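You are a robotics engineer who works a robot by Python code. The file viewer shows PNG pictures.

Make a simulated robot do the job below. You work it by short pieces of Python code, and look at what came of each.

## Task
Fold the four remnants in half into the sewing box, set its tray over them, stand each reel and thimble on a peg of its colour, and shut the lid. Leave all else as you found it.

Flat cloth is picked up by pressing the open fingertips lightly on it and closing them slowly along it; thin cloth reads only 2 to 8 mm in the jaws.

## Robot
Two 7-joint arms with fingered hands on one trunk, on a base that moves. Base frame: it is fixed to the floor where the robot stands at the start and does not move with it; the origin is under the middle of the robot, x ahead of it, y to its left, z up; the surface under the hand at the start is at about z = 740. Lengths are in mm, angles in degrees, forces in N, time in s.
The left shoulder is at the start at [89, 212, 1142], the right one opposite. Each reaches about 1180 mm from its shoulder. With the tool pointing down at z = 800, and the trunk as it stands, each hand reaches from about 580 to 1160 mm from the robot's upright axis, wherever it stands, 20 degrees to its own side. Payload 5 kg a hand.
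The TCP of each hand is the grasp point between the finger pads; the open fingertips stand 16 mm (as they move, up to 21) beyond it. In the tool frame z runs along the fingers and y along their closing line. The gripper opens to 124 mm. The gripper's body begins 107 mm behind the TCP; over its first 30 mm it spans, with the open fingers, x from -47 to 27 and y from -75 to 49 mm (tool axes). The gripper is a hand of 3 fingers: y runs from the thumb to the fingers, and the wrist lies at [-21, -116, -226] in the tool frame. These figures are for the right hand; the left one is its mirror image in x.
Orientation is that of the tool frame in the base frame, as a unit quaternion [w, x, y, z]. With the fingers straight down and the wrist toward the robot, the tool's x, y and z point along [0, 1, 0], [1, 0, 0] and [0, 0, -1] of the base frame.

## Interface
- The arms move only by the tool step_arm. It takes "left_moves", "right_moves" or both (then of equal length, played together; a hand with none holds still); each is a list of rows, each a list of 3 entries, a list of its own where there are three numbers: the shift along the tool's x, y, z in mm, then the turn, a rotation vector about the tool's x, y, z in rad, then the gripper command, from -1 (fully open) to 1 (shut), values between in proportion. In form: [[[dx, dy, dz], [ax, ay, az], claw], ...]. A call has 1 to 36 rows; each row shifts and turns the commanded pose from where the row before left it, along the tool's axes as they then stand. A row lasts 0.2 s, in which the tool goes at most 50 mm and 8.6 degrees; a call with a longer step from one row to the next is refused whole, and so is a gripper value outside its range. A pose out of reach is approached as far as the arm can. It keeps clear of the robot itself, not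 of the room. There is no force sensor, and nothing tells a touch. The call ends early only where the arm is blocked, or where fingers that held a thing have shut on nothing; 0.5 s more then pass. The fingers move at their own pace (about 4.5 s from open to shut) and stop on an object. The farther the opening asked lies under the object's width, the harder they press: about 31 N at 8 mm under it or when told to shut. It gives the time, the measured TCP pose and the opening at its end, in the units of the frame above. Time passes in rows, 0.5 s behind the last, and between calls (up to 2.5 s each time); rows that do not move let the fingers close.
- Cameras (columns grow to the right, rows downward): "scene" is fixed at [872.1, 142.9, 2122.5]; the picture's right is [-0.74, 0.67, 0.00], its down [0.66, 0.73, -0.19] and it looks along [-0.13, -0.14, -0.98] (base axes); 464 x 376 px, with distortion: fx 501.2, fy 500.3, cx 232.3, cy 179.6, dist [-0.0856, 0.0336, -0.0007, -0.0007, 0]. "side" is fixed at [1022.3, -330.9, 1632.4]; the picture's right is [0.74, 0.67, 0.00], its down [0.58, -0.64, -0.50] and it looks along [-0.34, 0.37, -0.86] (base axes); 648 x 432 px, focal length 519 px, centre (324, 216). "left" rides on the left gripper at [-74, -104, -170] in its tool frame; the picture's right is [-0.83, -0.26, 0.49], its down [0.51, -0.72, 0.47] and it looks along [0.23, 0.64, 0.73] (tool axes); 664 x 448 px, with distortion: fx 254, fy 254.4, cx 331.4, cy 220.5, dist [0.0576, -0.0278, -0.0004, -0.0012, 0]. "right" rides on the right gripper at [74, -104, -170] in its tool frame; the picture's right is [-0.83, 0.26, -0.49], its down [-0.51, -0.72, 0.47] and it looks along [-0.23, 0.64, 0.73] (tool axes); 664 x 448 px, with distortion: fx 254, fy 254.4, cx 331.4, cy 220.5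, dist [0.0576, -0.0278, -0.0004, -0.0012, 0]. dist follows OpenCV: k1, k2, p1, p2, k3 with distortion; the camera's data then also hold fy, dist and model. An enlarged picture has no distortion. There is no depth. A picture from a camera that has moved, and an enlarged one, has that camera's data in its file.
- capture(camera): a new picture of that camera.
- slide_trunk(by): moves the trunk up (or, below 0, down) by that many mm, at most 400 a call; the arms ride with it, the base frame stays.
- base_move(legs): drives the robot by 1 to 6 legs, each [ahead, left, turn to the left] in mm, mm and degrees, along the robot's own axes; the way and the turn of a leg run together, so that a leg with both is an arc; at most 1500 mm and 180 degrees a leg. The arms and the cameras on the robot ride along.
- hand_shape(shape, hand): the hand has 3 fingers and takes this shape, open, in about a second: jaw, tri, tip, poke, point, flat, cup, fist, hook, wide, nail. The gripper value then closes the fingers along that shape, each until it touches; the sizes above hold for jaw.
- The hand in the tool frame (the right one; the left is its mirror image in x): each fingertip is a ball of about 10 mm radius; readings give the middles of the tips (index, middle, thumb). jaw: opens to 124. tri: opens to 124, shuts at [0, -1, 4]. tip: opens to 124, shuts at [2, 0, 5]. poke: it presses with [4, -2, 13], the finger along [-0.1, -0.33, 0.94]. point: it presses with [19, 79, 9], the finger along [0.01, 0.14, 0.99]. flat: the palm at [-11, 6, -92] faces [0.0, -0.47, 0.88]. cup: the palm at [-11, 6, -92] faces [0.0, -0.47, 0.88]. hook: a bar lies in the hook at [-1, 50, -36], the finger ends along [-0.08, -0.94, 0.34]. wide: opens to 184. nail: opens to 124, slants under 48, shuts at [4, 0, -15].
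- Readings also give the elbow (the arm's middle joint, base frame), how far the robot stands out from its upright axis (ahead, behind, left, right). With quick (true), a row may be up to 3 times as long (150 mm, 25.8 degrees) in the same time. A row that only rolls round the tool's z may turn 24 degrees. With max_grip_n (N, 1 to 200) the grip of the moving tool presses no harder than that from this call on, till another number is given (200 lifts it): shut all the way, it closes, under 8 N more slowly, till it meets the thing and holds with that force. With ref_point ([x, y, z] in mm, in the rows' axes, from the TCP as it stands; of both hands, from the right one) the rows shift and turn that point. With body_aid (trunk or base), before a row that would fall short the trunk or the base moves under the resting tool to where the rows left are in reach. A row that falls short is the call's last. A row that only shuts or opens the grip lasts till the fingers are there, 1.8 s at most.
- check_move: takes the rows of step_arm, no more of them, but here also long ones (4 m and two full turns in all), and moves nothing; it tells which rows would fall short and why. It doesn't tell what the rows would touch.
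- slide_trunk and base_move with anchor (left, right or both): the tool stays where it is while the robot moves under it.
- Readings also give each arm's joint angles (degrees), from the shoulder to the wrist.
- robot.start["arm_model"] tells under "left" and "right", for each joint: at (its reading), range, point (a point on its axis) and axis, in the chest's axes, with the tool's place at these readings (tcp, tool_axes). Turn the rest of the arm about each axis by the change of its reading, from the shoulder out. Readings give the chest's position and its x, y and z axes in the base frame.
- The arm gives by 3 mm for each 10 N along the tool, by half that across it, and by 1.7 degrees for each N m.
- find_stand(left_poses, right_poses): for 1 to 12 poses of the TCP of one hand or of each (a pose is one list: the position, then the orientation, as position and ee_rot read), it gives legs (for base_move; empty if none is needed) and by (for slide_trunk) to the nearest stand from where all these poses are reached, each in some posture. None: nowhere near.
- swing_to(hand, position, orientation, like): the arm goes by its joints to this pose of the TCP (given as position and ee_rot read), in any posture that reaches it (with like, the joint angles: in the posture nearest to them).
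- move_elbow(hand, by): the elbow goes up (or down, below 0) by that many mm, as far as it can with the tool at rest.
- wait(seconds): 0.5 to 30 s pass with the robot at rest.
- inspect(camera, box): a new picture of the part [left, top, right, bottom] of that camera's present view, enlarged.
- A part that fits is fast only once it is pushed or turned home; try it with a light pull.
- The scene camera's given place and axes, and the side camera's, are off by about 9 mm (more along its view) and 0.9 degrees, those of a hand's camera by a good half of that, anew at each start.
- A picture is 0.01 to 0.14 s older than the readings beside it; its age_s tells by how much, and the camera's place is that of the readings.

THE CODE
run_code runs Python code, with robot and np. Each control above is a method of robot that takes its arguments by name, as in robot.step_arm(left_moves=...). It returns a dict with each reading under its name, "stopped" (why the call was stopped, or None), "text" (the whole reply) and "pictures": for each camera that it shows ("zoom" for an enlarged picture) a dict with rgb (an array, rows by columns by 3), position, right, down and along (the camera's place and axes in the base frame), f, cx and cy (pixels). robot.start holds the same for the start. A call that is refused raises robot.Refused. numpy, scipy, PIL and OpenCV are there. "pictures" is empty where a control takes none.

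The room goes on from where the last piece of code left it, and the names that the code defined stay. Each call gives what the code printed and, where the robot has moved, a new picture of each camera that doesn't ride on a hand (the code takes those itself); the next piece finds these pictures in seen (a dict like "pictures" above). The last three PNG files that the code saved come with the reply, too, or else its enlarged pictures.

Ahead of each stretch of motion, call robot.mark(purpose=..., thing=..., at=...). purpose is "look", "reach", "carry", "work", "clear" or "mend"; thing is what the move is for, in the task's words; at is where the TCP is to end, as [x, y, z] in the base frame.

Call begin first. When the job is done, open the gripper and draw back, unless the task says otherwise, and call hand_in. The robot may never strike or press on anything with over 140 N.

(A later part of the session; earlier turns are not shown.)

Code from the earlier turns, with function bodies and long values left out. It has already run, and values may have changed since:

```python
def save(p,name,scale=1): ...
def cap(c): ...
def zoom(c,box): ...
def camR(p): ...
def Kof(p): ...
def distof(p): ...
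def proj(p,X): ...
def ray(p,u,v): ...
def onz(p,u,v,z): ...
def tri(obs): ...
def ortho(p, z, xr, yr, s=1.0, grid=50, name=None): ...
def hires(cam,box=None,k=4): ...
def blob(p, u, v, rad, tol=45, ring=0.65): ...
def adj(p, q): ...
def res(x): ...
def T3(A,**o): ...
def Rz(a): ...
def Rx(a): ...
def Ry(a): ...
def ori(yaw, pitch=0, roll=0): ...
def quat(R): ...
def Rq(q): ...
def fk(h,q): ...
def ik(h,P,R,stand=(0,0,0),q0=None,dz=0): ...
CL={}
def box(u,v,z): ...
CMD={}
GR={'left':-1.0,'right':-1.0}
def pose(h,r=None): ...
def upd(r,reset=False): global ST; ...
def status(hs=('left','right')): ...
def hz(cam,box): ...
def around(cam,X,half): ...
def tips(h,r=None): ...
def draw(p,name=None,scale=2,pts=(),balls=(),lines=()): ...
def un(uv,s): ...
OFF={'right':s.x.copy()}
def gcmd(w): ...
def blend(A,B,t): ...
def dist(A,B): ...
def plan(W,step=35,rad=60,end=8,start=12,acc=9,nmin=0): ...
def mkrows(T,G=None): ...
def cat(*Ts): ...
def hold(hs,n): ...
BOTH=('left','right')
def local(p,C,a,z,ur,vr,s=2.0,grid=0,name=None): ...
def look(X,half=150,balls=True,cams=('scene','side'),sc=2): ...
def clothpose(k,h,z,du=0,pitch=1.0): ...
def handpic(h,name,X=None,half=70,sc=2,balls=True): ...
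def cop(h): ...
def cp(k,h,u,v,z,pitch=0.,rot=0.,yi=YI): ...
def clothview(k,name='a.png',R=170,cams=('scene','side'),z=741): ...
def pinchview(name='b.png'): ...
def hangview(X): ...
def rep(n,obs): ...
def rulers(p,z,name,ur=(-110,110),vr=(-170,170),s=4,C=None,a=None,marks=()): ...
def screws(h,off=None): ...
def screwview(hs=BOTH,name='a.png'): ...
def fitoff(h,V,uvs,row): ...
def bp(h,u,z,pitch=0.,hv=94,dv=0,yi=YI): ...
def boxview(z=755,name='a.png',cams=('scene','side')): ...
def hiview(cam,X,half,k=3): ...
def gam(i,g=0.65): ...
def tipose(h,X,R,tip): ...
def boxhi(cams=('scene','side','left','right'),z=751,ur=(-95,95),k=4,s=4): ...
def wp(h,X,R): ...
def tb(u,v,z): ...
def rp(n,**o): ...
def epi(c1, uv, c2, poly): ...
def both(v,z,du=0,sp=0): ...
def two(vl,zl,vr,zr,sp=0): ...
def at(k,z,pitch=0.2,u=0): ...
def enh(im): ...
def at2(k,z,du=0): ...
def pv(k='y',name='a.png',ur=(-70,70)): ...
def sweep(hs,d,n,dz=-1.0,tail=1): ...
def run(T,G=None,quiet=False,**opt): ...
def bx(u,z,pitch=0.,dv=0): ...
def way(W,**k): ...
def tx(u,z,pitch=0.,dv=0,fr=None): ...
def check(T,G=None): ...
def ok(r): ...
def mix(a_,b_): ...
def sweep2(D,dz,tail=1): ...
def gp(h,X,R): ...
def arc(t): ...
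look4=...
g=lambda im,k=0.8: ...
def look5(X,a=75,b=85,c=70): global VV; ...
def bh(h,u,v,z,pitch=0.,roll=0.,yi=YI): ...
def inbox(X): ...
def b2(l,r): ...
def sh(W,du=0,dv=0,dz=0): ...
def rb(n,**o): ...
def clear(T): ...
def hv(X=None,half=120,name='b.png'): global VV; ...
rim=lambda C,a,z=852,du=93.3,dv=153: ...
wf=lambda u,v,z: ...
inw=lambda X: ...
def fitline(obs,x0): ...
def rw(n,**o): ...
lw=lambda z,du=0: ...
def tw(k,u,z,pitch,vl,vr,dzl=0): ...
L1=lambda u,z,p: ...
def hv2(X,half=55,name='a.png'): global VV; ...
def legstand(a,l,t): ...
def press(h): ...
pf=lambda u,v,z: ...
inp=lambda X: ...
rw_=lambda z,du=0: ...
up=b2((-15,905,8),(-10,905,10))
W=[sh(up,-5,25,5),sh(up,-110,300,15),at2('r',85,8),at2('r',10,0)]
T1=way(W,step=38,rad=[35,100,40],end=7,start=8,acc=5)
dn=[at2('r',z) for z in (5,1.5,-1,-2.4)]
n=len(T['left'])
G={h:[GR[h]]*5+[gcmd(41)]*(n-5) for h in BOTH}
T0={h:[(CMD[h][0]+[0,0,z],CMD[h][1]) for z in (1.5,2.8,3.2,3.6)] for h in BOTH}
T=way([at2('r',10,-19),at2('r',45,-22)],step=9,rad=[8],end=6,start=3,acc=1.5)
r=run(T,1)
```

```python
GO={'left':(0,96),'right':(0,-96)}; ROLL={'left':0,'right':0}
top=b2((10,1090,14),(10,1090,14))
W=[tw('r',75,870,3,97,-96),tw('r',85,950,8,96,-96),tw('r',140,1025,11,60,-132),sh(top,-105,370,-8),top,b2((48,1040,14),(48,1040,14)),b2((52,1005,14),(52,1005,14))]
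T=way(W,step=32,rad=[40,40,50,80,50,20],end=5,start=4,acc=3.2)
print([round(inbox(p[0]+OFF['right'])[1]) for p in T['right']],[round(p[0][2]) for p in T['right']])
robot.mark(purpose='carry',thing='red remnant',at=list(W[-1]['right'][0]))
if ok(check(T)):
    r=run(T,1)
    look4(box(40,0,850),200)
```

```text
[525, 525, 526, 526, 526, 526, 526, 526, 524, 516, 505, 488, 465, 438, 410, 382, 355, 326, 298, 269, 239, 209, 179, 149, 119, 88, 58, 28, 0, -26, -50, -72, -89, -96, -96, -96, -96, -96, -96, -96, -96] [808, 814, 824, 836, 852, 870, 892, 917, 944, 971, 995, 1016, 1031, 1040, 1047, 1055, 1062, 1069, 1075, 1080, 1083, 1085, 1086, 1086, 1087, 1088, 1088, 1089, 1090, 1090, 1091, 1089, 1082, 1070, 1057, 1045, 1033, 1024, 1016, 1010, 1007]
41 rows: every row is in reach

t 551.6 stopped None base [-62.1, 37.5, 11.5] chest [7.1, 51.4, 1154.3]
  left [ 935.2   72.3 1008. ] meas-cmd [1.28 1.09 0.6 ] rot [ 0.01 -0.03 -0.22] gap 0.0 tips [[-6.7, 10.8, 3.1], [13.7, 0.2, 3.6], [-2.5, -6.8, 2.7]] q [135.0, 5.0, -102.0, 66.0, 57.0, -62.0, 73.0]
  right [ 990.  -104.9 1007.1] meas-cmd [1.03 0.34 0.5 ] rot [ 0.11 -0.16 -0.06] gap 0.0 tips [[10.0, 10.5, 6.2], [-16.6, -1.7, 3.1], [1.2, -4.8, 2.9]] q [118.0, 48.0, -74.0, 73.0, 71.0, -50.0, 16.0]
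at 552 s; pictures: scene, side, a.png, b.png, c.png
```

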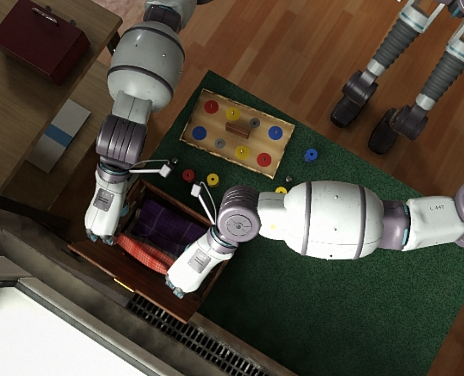

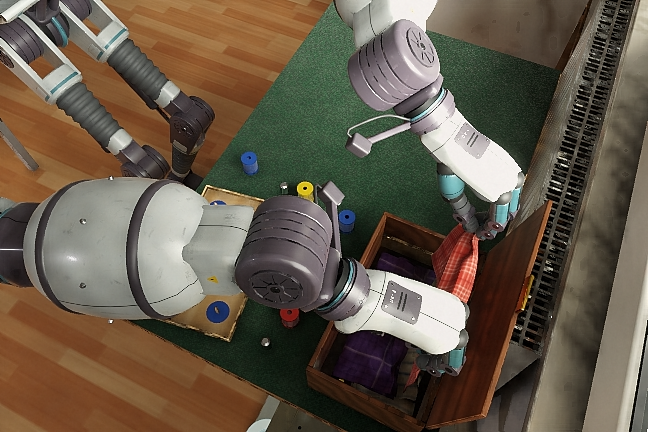

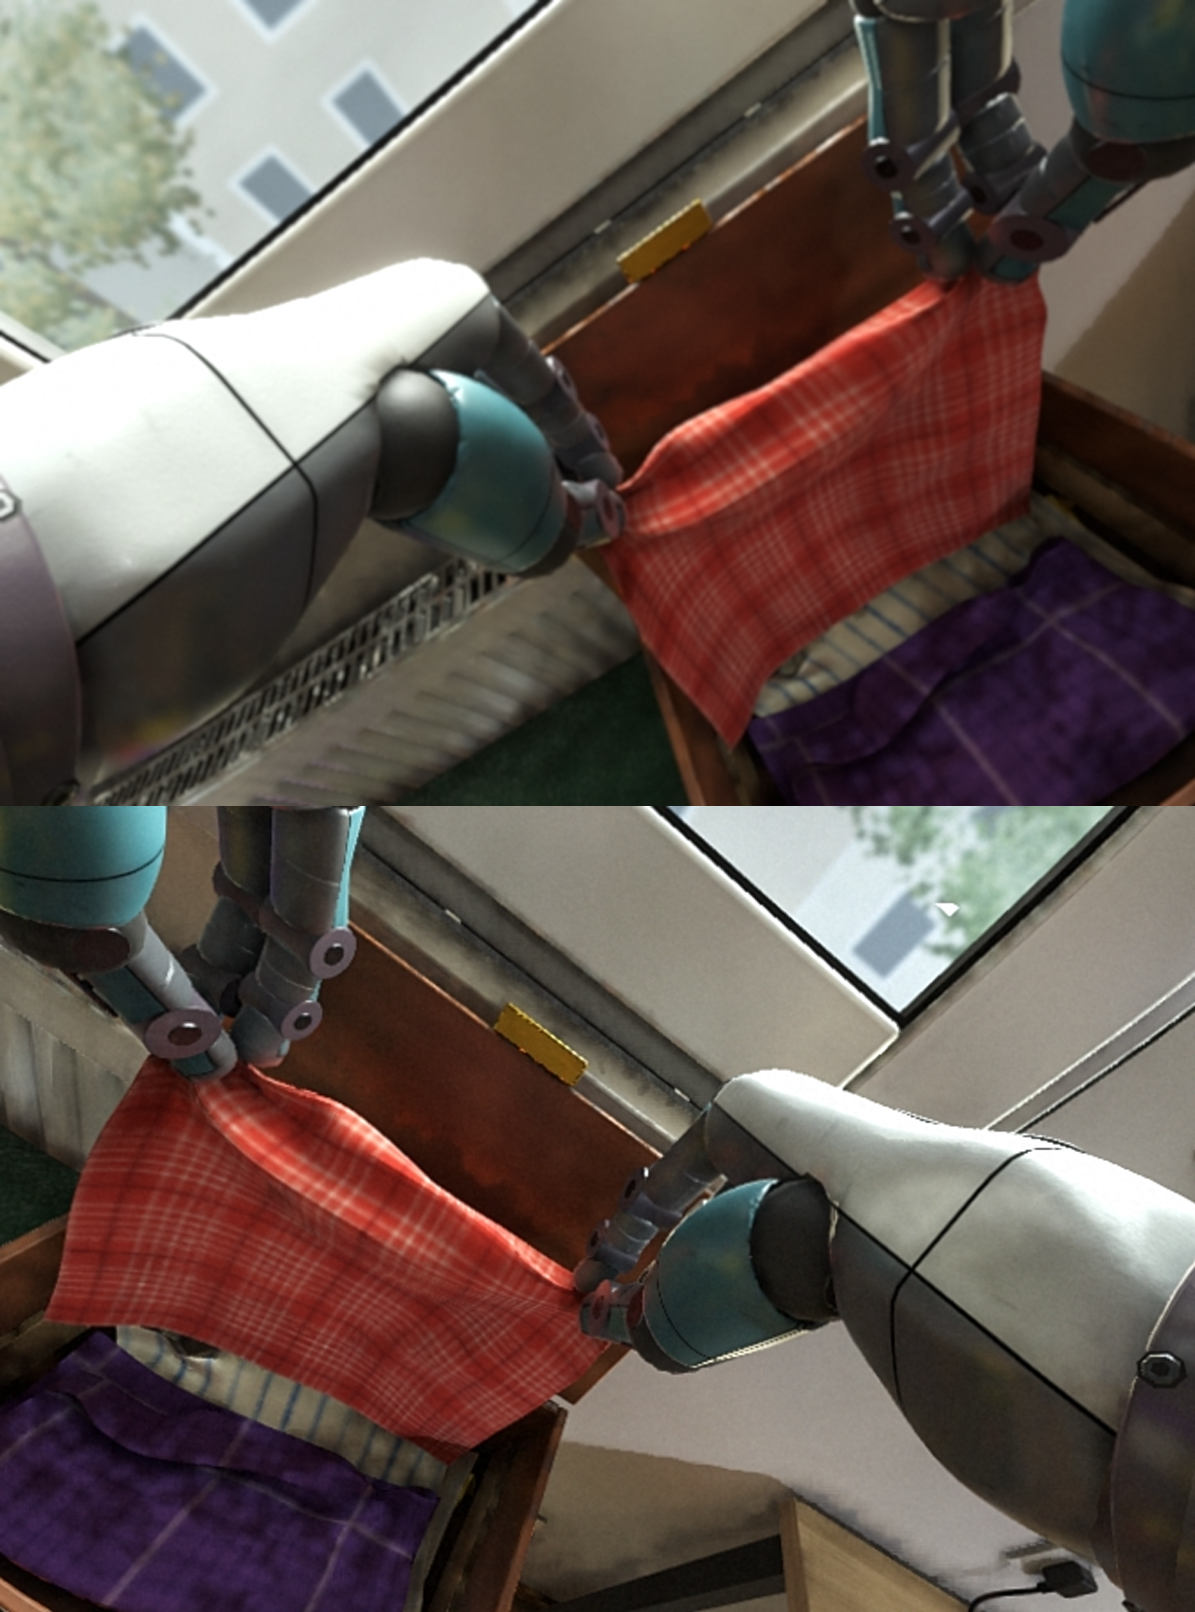

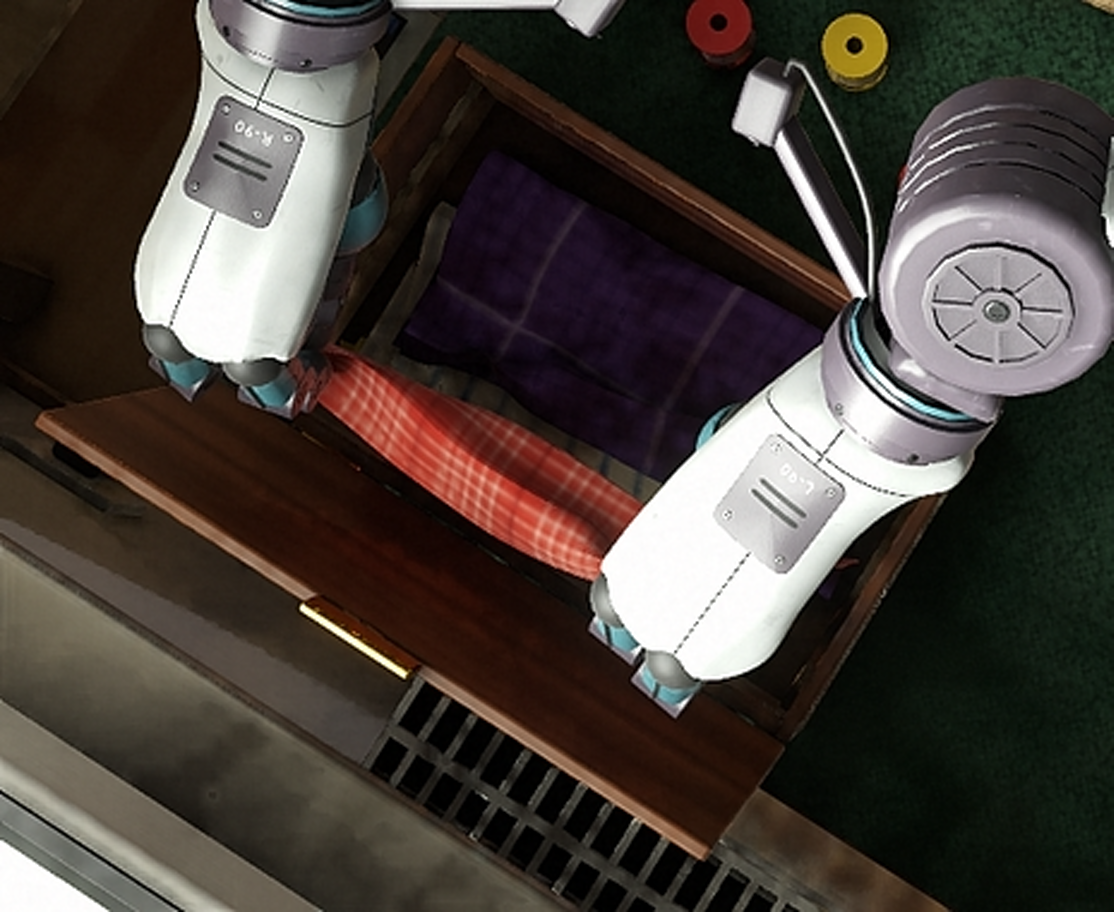

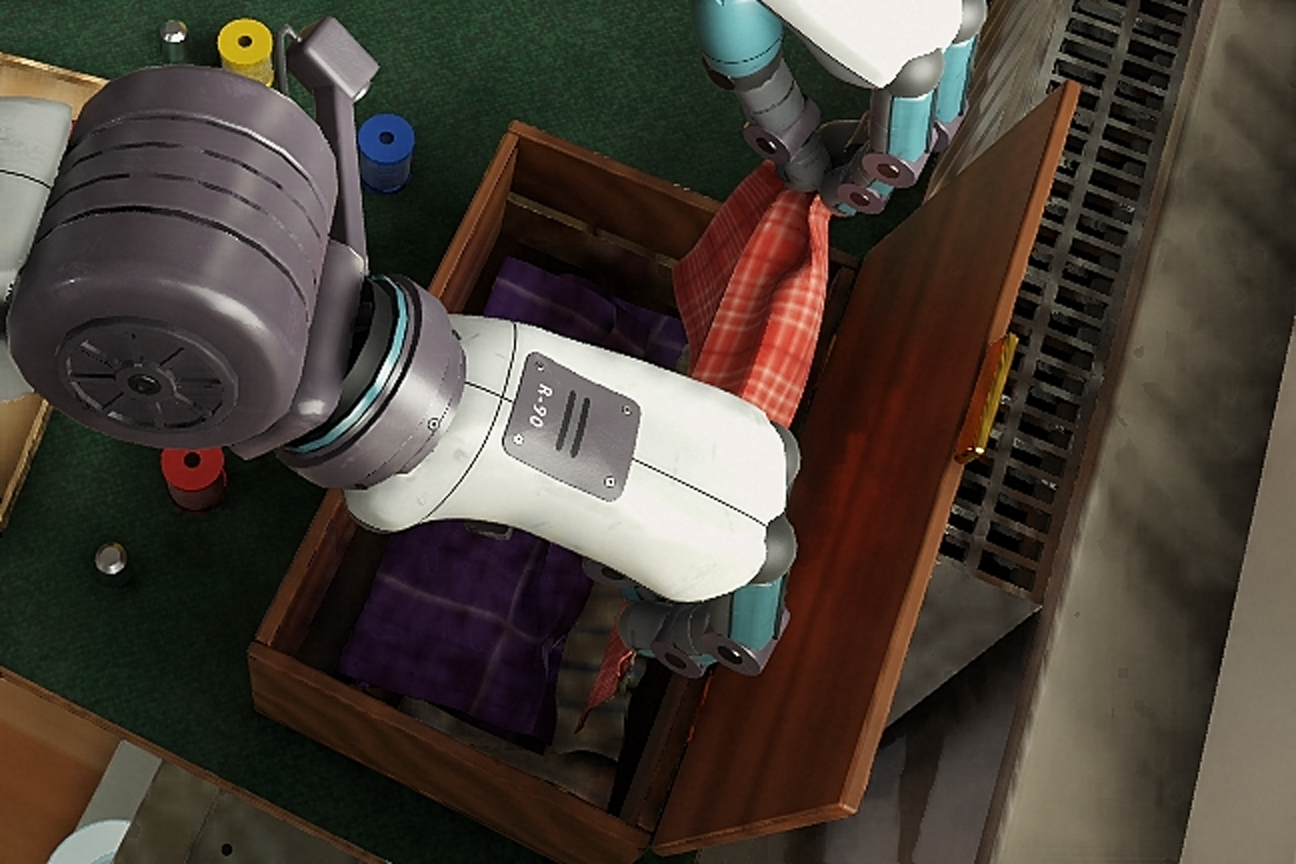

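```python
import inspect as _ins
status()
print(GO, ROLL, GR)
look4(box(40,0,850),200)
```

```text
t 551.6 stopped None base [-62.1, 37.5, 11.5] chest [7.1, 51.4, 1154.3]
  left [ 935.2   72.3 1008. ] meas-cmd [1.28 1.09 0.6 ] rot [ 0.01 -0.03 -0.22] gap 0.0 tips [[-6.7, 10.8, 3.1], [13.7, 0.2, 3.6], [-2.5, -6.8, 2.7]] q [135.0, 5.0, -102.0, 66.0, 57.0, -62.0, 73.0]
  right [ 990.  -104.9 1007.1] meas-cmd [1.03 0.34 0.5 ] rot [ 0.11 -0.16 -0.06] gap 0.0 tips [[10.0, 10.5, 6.2], [-16.6, -1.7, 3.1], [1.2, -4.8, 2.9]] q [118.0, 48.0, -74.0, 73.0, 71.0, -50.0, 16.0]
{'left': (0, 96), 'right': (0, -96)} {'left': 0, 'right': 0} {'left': 1.0, 'right': 1.0}
at 555 s; pictures: a.png, b.png, c.png
```

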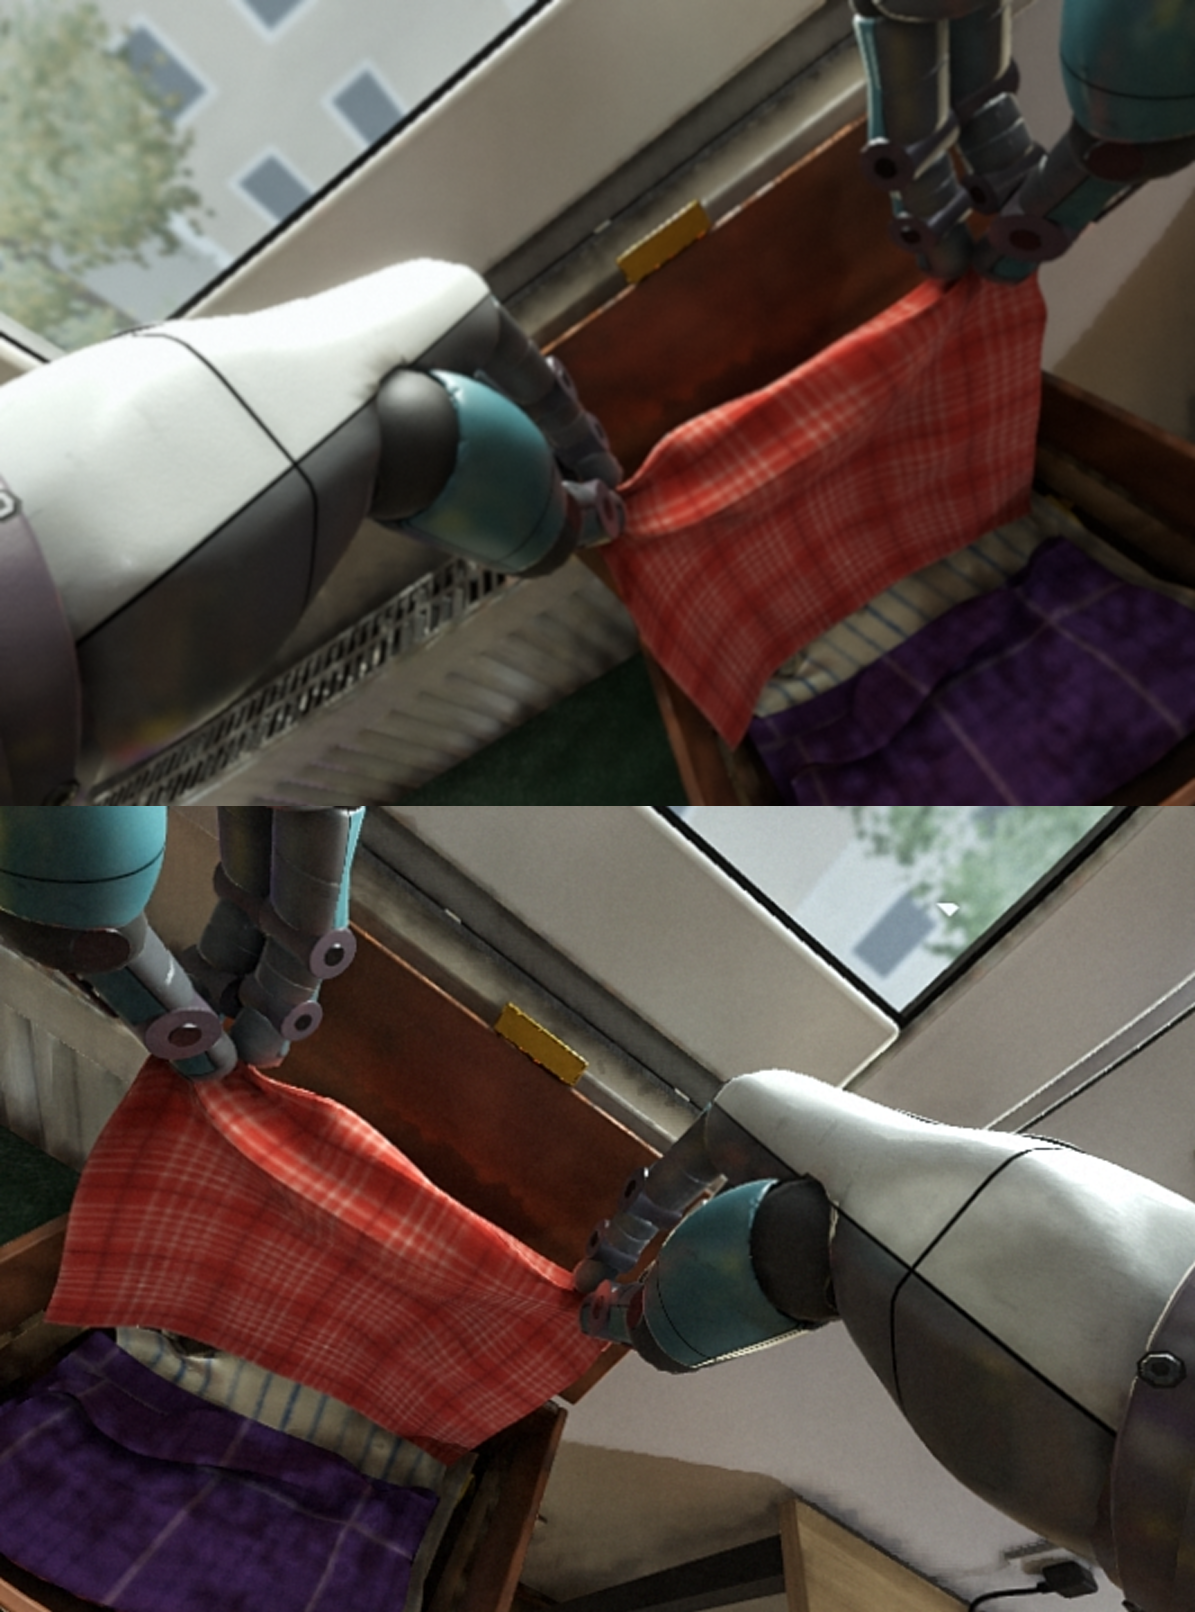

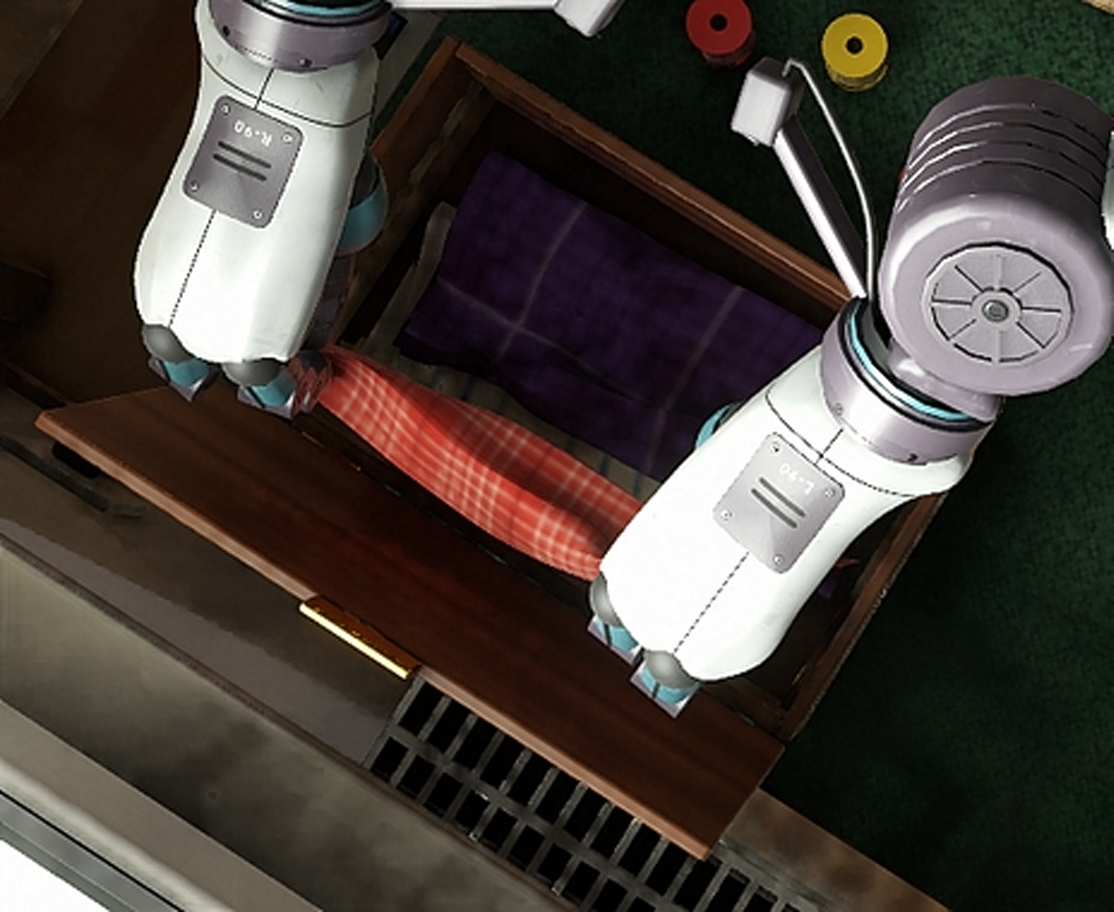

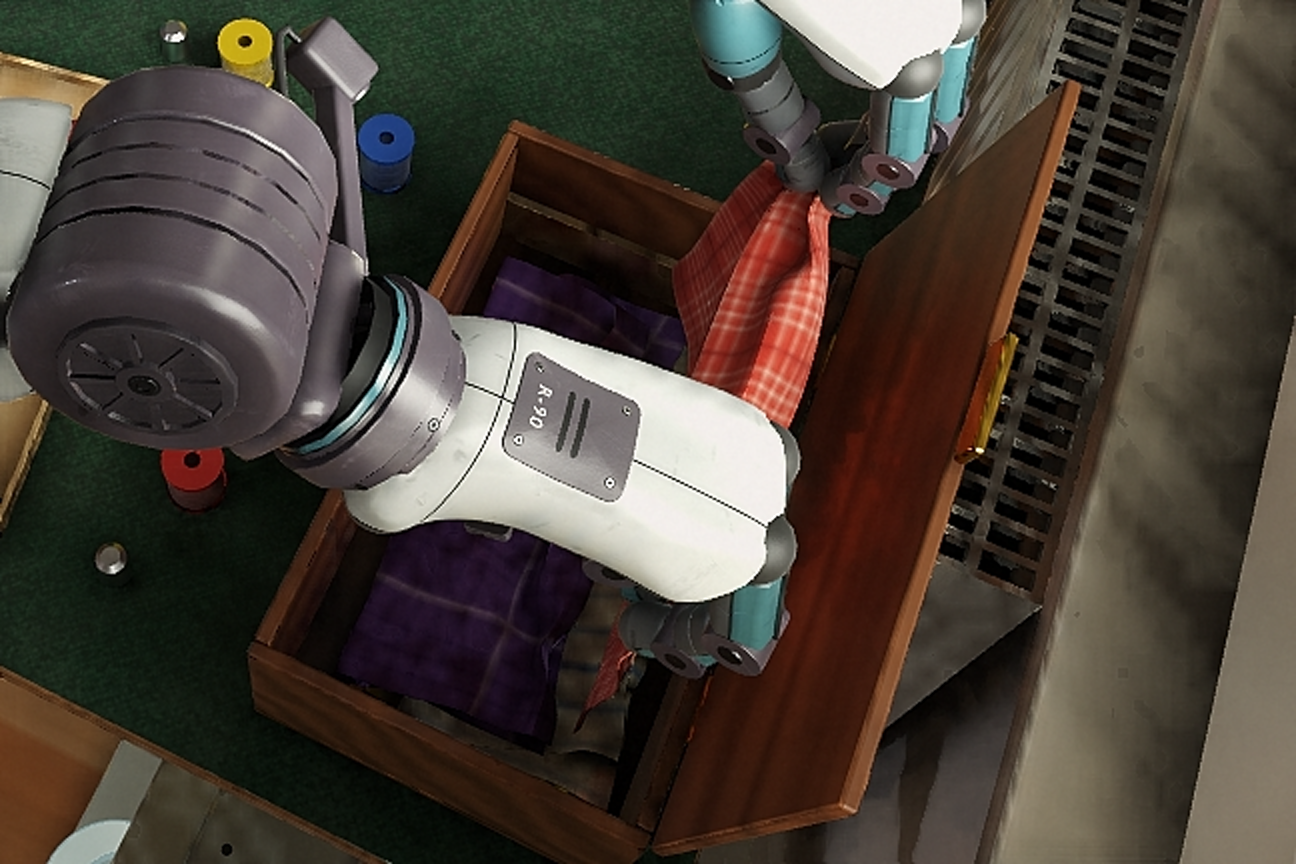

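```python
rb('bottom right',left=un((1030,513),1.8),right=un((452,1463-806),1.8),side=un((578,731),2))
rb('bottom left',left=un((733,747),1.8),right=un((45,1322-806),1.8),scene=un((860,560),2.4))
rb('bottom left b',left=un((733,747),1.8),right=un((45,1322-806),1.8))
rb('bottom left c',left=un((733,747),1.8),right=un((45,1322-806),1.8),side=un((673,268),2))
rb('top right',left=un((1037,272),1.8),right=un((605,1346-806),1.8))
for h in BOTH: print(h,inbox(pose(h)[0]+OFF[h]))
hv(box(40,0,800),150,'a.png')
boxview(z=770,name='b.png')
```

```text
bottom right [  53.48 -103.51  787.76] [5.24 5.66 0.53]
bottom left [ 13.19 134.79 801.83] [1.89 3.62 2.55]
bottom left b [ 13.35 132.98 804.5 ] [2.58 2.58]
bottom left c [ 12.26 131.81 807.84] [2.54 2.66 0.2 ]
top right [  48.58 -107.6   981.99] [4.02 4.02]
left [  53.54   96.67 1005.6 ]
right [  53.09  -95.97 1005.5 ]
at 558 s; pictures: a.png, b.png
```

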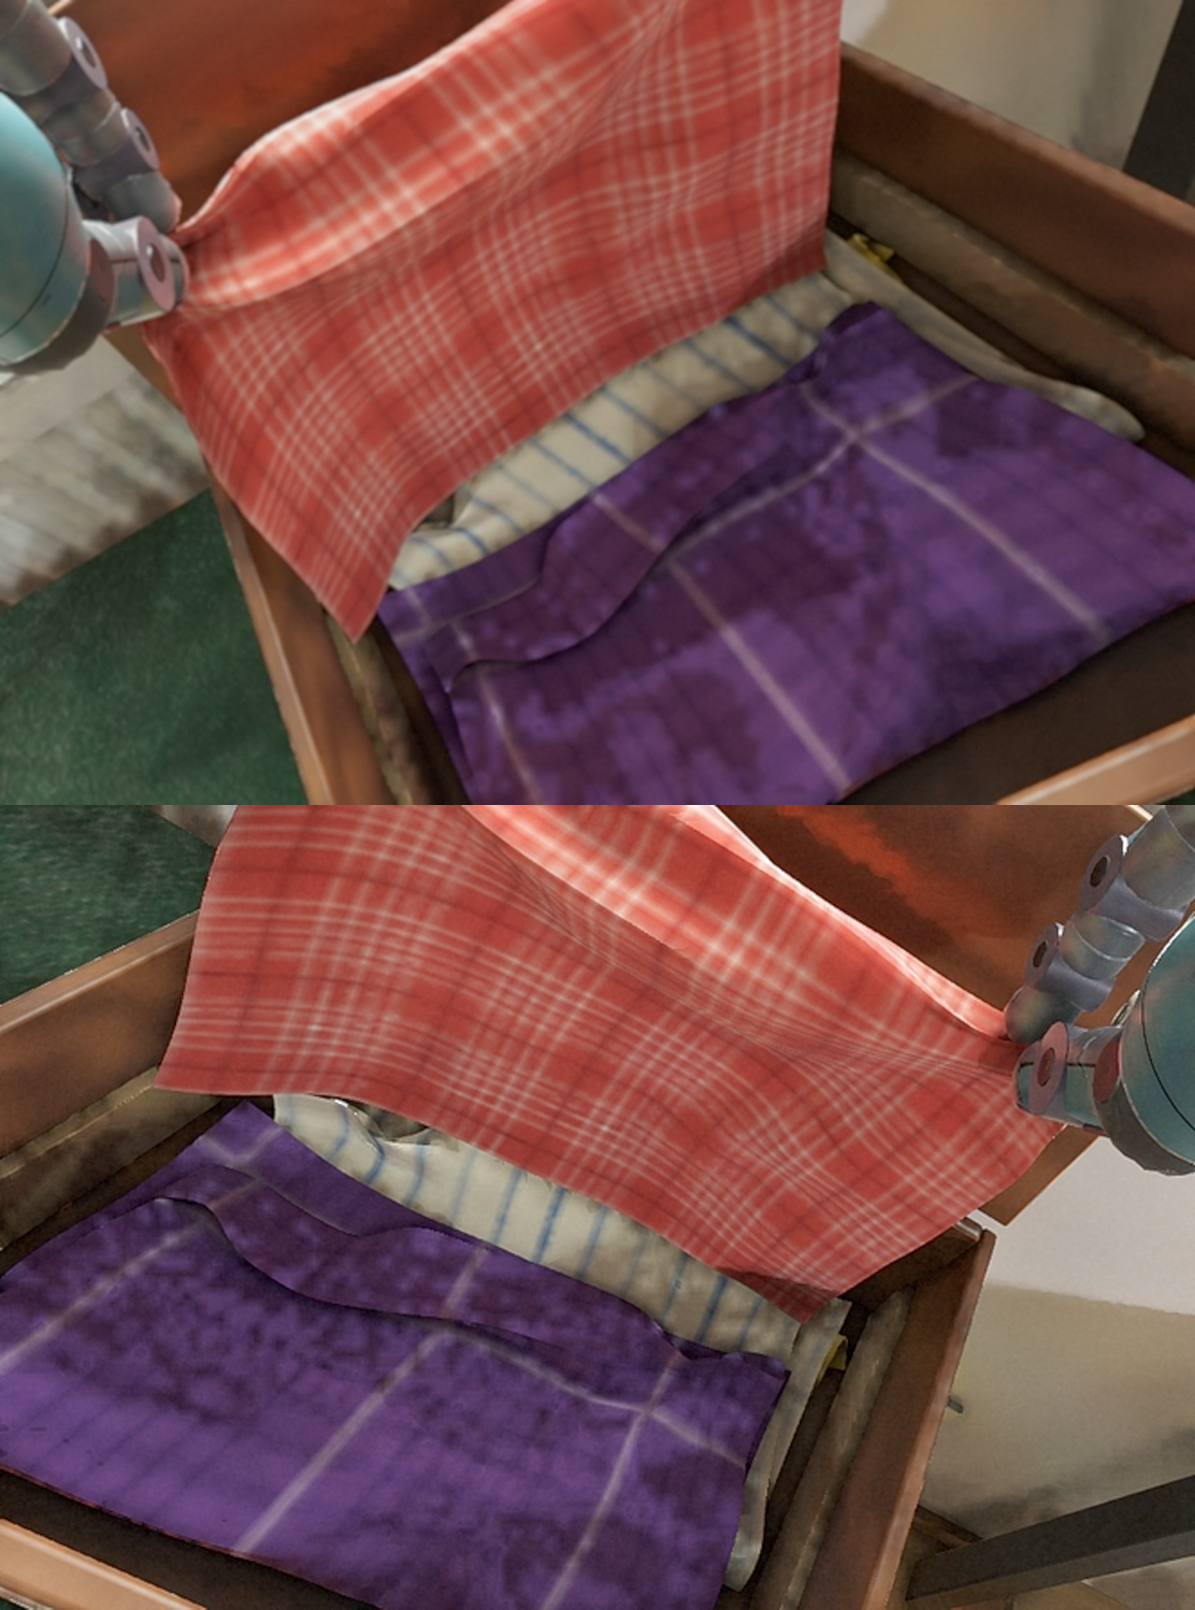

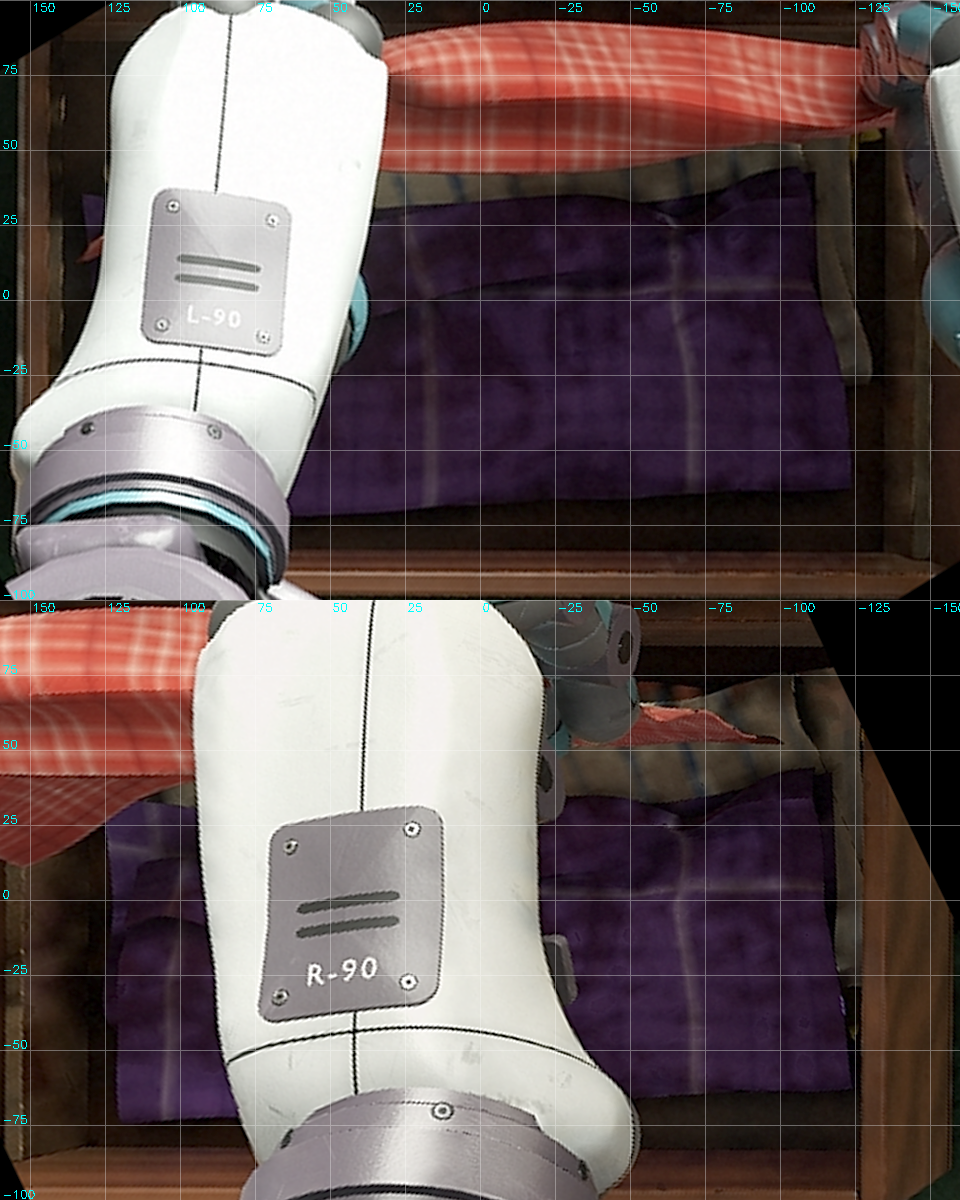

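```python
GO={'left':(0,96),'right':(0,-100)}
W=b2((63,978,15),(61,991,15))
T=way([W],step=12,end=4,start=4,acc=3.5)
clear(T); r=check(T)
if ok(r):
    robot.mark(purpose='carry',thing='red remnant',at=list(W['left'][0]))
    run(T)
    hv(box(40,0,800),150,'a.png'); boxview(z=770,name='b.png')
```

```text
left front [99, 99, 99, 99, 99, 99] back [99, 99, 99, 99, 99, 99]
right front [99, 99, 99, 99, 99, 99] back [99, 99, 99, 99, 99, 99]
6 rows: every row is in reach

t 563.2 stopped None base [-62.1, 37.5, 11.5] chest [7.2, 51.3, 1154.3]
  left [945.5  74.7 979.7] meas-cmd [ 1.06  0.3  -0.7 ] rot [-0.09  0.22  0.27] gap 0.0 tips [[-6.7, 10.8, 3.1], [13.7, 0.2, 3.6], [-2.5, -6.8, 2.7]] q [132.0, 4.0, -103.0, 64.0, 54.0, -60.0, 74.0]
  right [ 999.3 -105.8  993.9] meas-cmd [0.56 0.66 1.3 ] rot [-0.31  0.09 -0.01] gap 0.0 tips [[10.0, 10.5, 6.2], [-16.6, -1.7, 3.1], [1.2, -4.8, 2.9]] q [117.0, 48.0, -74.0, 72.0, 70.0, -49.0, 15.0]
at 565 s; pictures: scene, side, a.png, b.png
```

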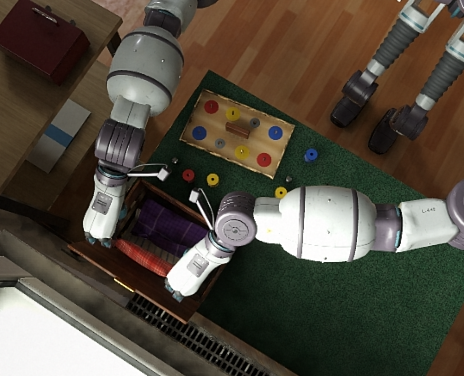

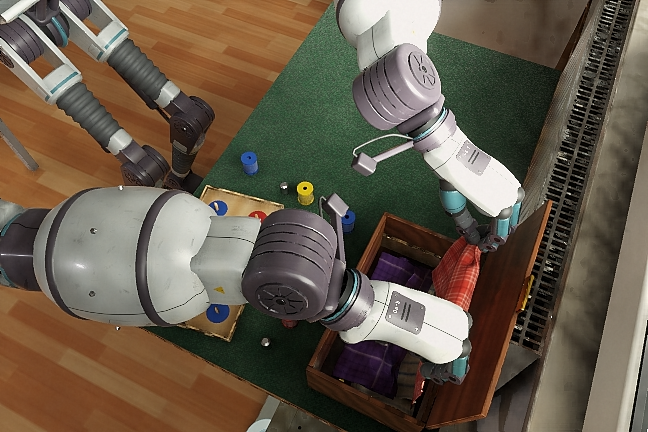

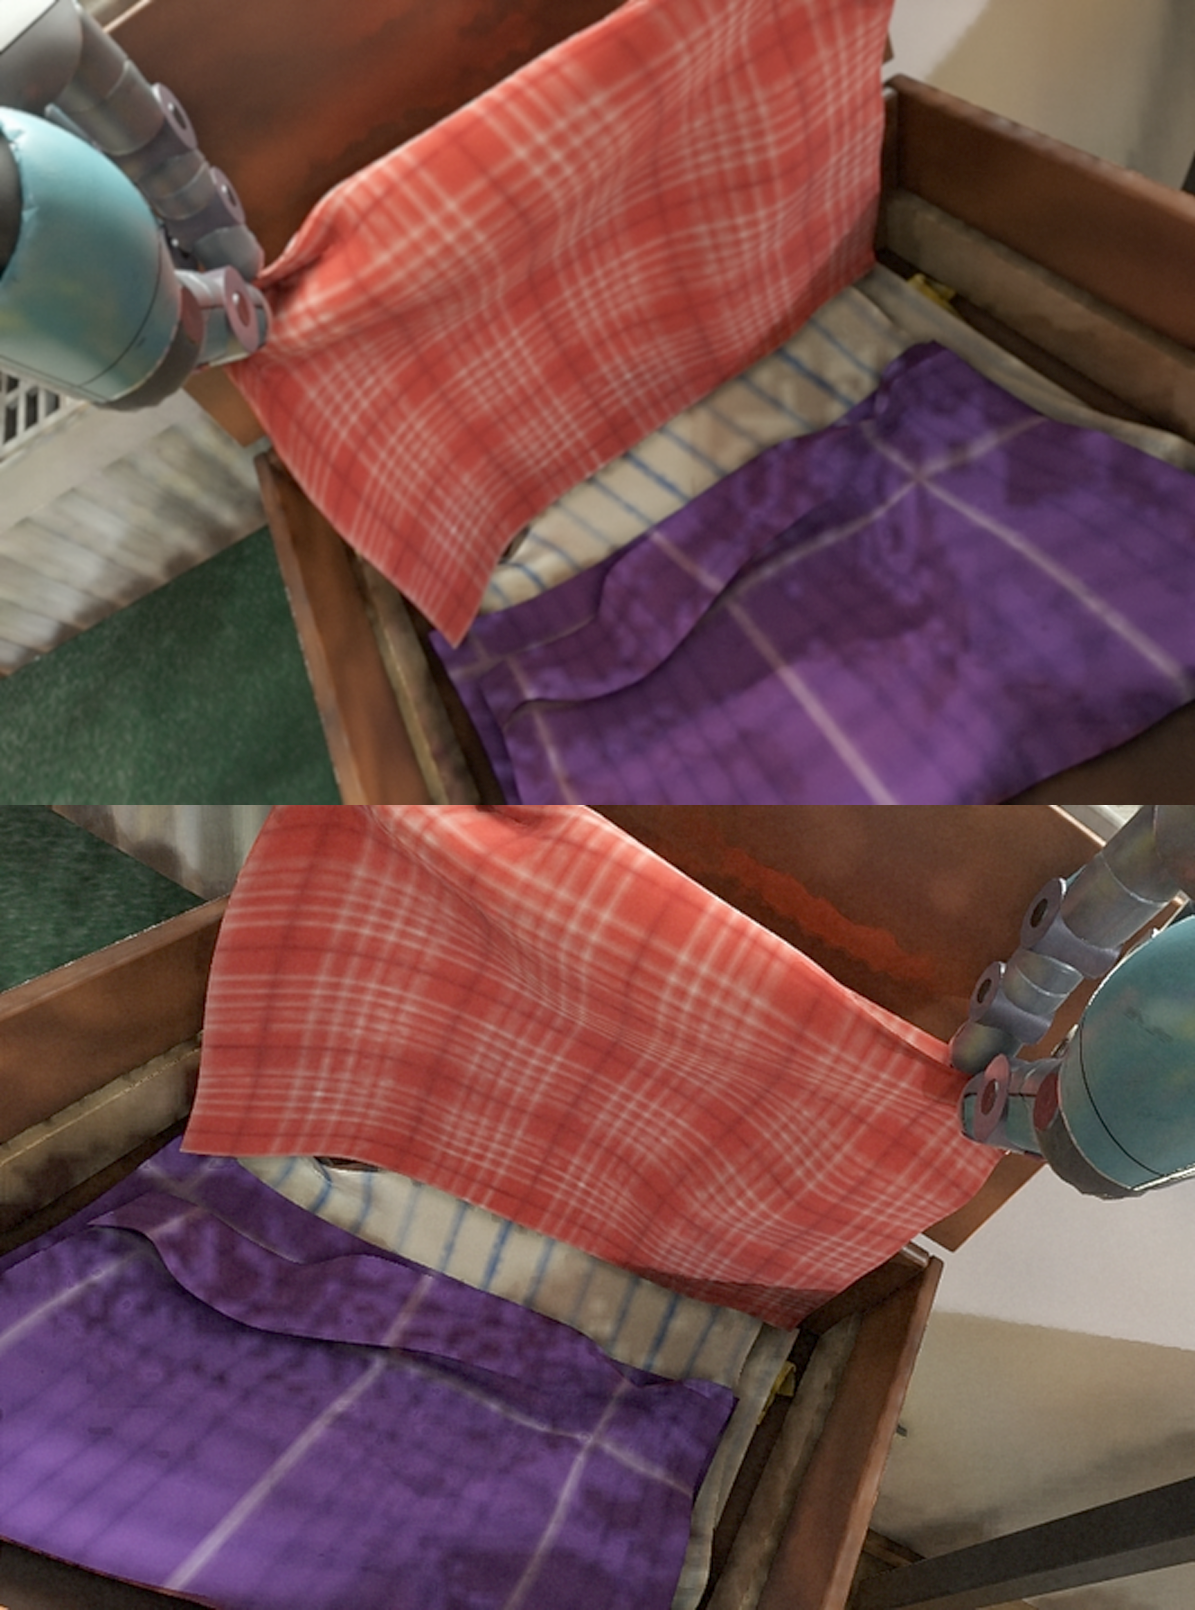

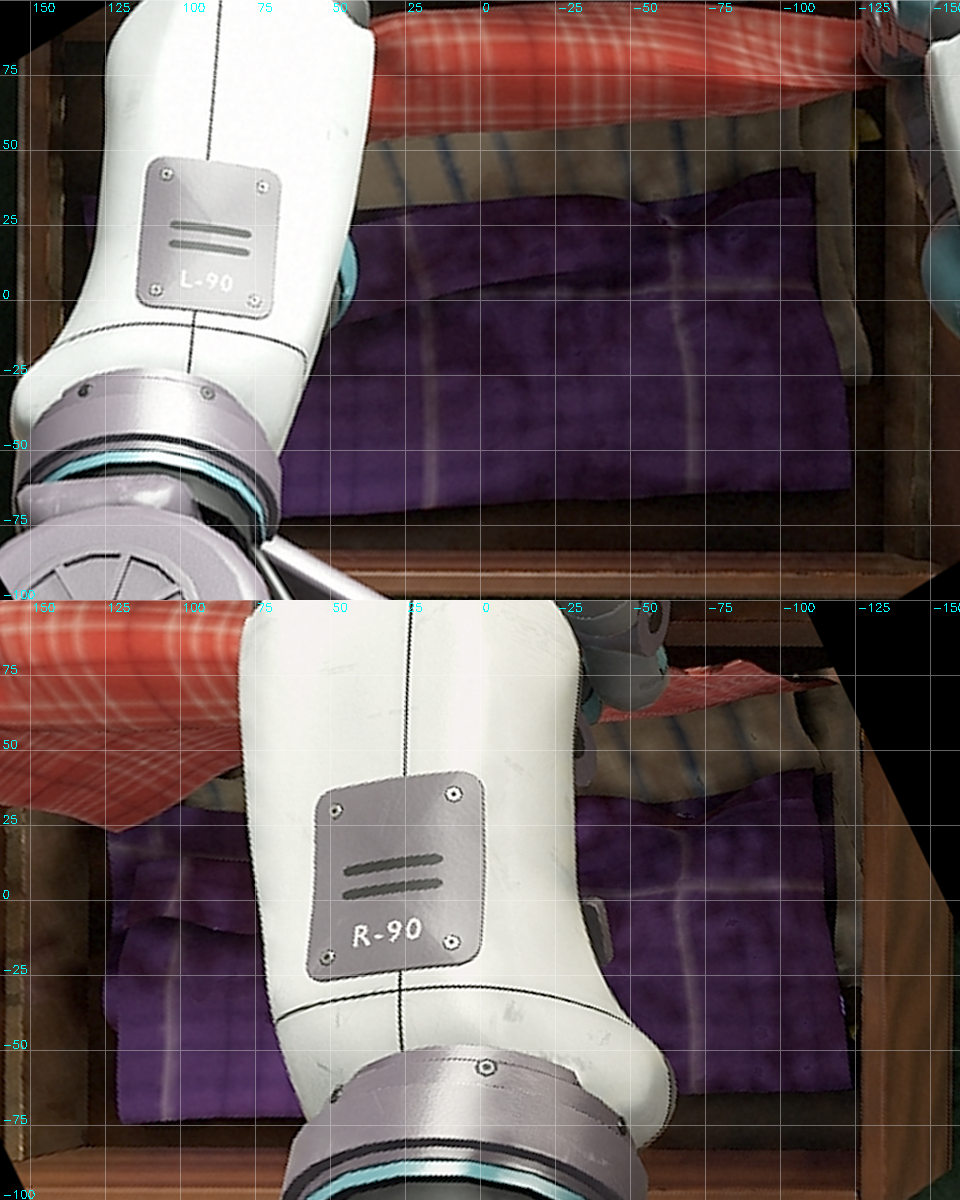

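```python
rb('bottom right',left=un((875,260),1.8),right=un((797,1328-806),1.8))
rb('bottom left',left=un((458,647),1.8),right=un((181,1153-806),1.8))
rb('purple bl corner',left=un((430,632),1.8),right=un((185,1135-806),1.8))
rb('purple tr corner',left=un((935,342),1.8),right=un((735,1392-806),1.8))
rb('purple cross R',left=un((920,482),1.8),right=un((593,1440-806),1.8))
rb('purple cross M',left=un((728,598),1.8),right=un((385,1358-806),1.8))
```

```text
bottom right [  74.8  -121.44  775.13] [4.37 4.37]
bottom left [ 21.41 116.12 779.97] [3.64 3.64]
purple bl corner [ 35.73 130.33 758.58] [1.87 1.87]
purple tr corner [  38.79 -107.4   774.92] [5.03 5.03]
purple cross R [  6.8  -66.57 760.26] [4.48 4.48]
purple cross M [  0.74  15.65 762.74] [3.53 3.53]
at 565 s; pictures: none, as the robot has not moved
```

```python
Ws=[b2((73,962,19),(54,977,14)), b2((40,956,12),(32,972,10)), b2((2,944,5),(2,959,5))]
T=way(Ws,step=13,rad=[6,20],end=4,start=4,acc=3.5)
clear(T); r=check(T)
if ok(r):
    robot.mark(purpose='work',thing='red remnant',at=list(Ws[-1]['left'][0]))
    run(T)
    hv(box(40,0,800),150,'a.png'); boxview(z=765,name='b.png')
```

```text
left front [99, 99, 99, 99, 99, 99, 99, 99, 99, 99, 99] back [99, 99, 99, 99, 99, 99, 99, 99, 99, 99, 99]
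right front [99, 99, 99, 99, 99, 99, 99, 99, 99, 99, 99] back [99, 99, 99, 99, 99, 99, 99, 99, 99, 99, 99]
11 rows: every row is in reach

t 569.9 stopped None base [-62.1, 37.5, 11.5] chest [7.1, 51.4, 1155.5]
  left [886.7  57.  945.6] meas-cmd [ 0.64  0.28 -0.8 ] rot [0.07 0.2  0.12] gap 0.0 tips [[-6.7, 10.8, 3.1], [13.9, -1.1, 4.0], [-2.5, -6.8, 2.7]] q [132.0, 6.0, -102.0, 69.0, 62.0, -66.0, 73.0]
  right [ 943.4 -123.9  961.4] meas-cmd [ 1.12 -0.33  0.8 ] rot [-0.18  0.01 -0.17] gap 0.0 tips [[10.0, 10.5, 6.2], [-16.6, -1.7, 3.1], [1.2, -4.8, 2.9]] q [118.0, 51.0, -77.0, 77.0, 73.0, -57.0, 17.0]
at 571 s; pictures: scene, side, a.png, b.png
```

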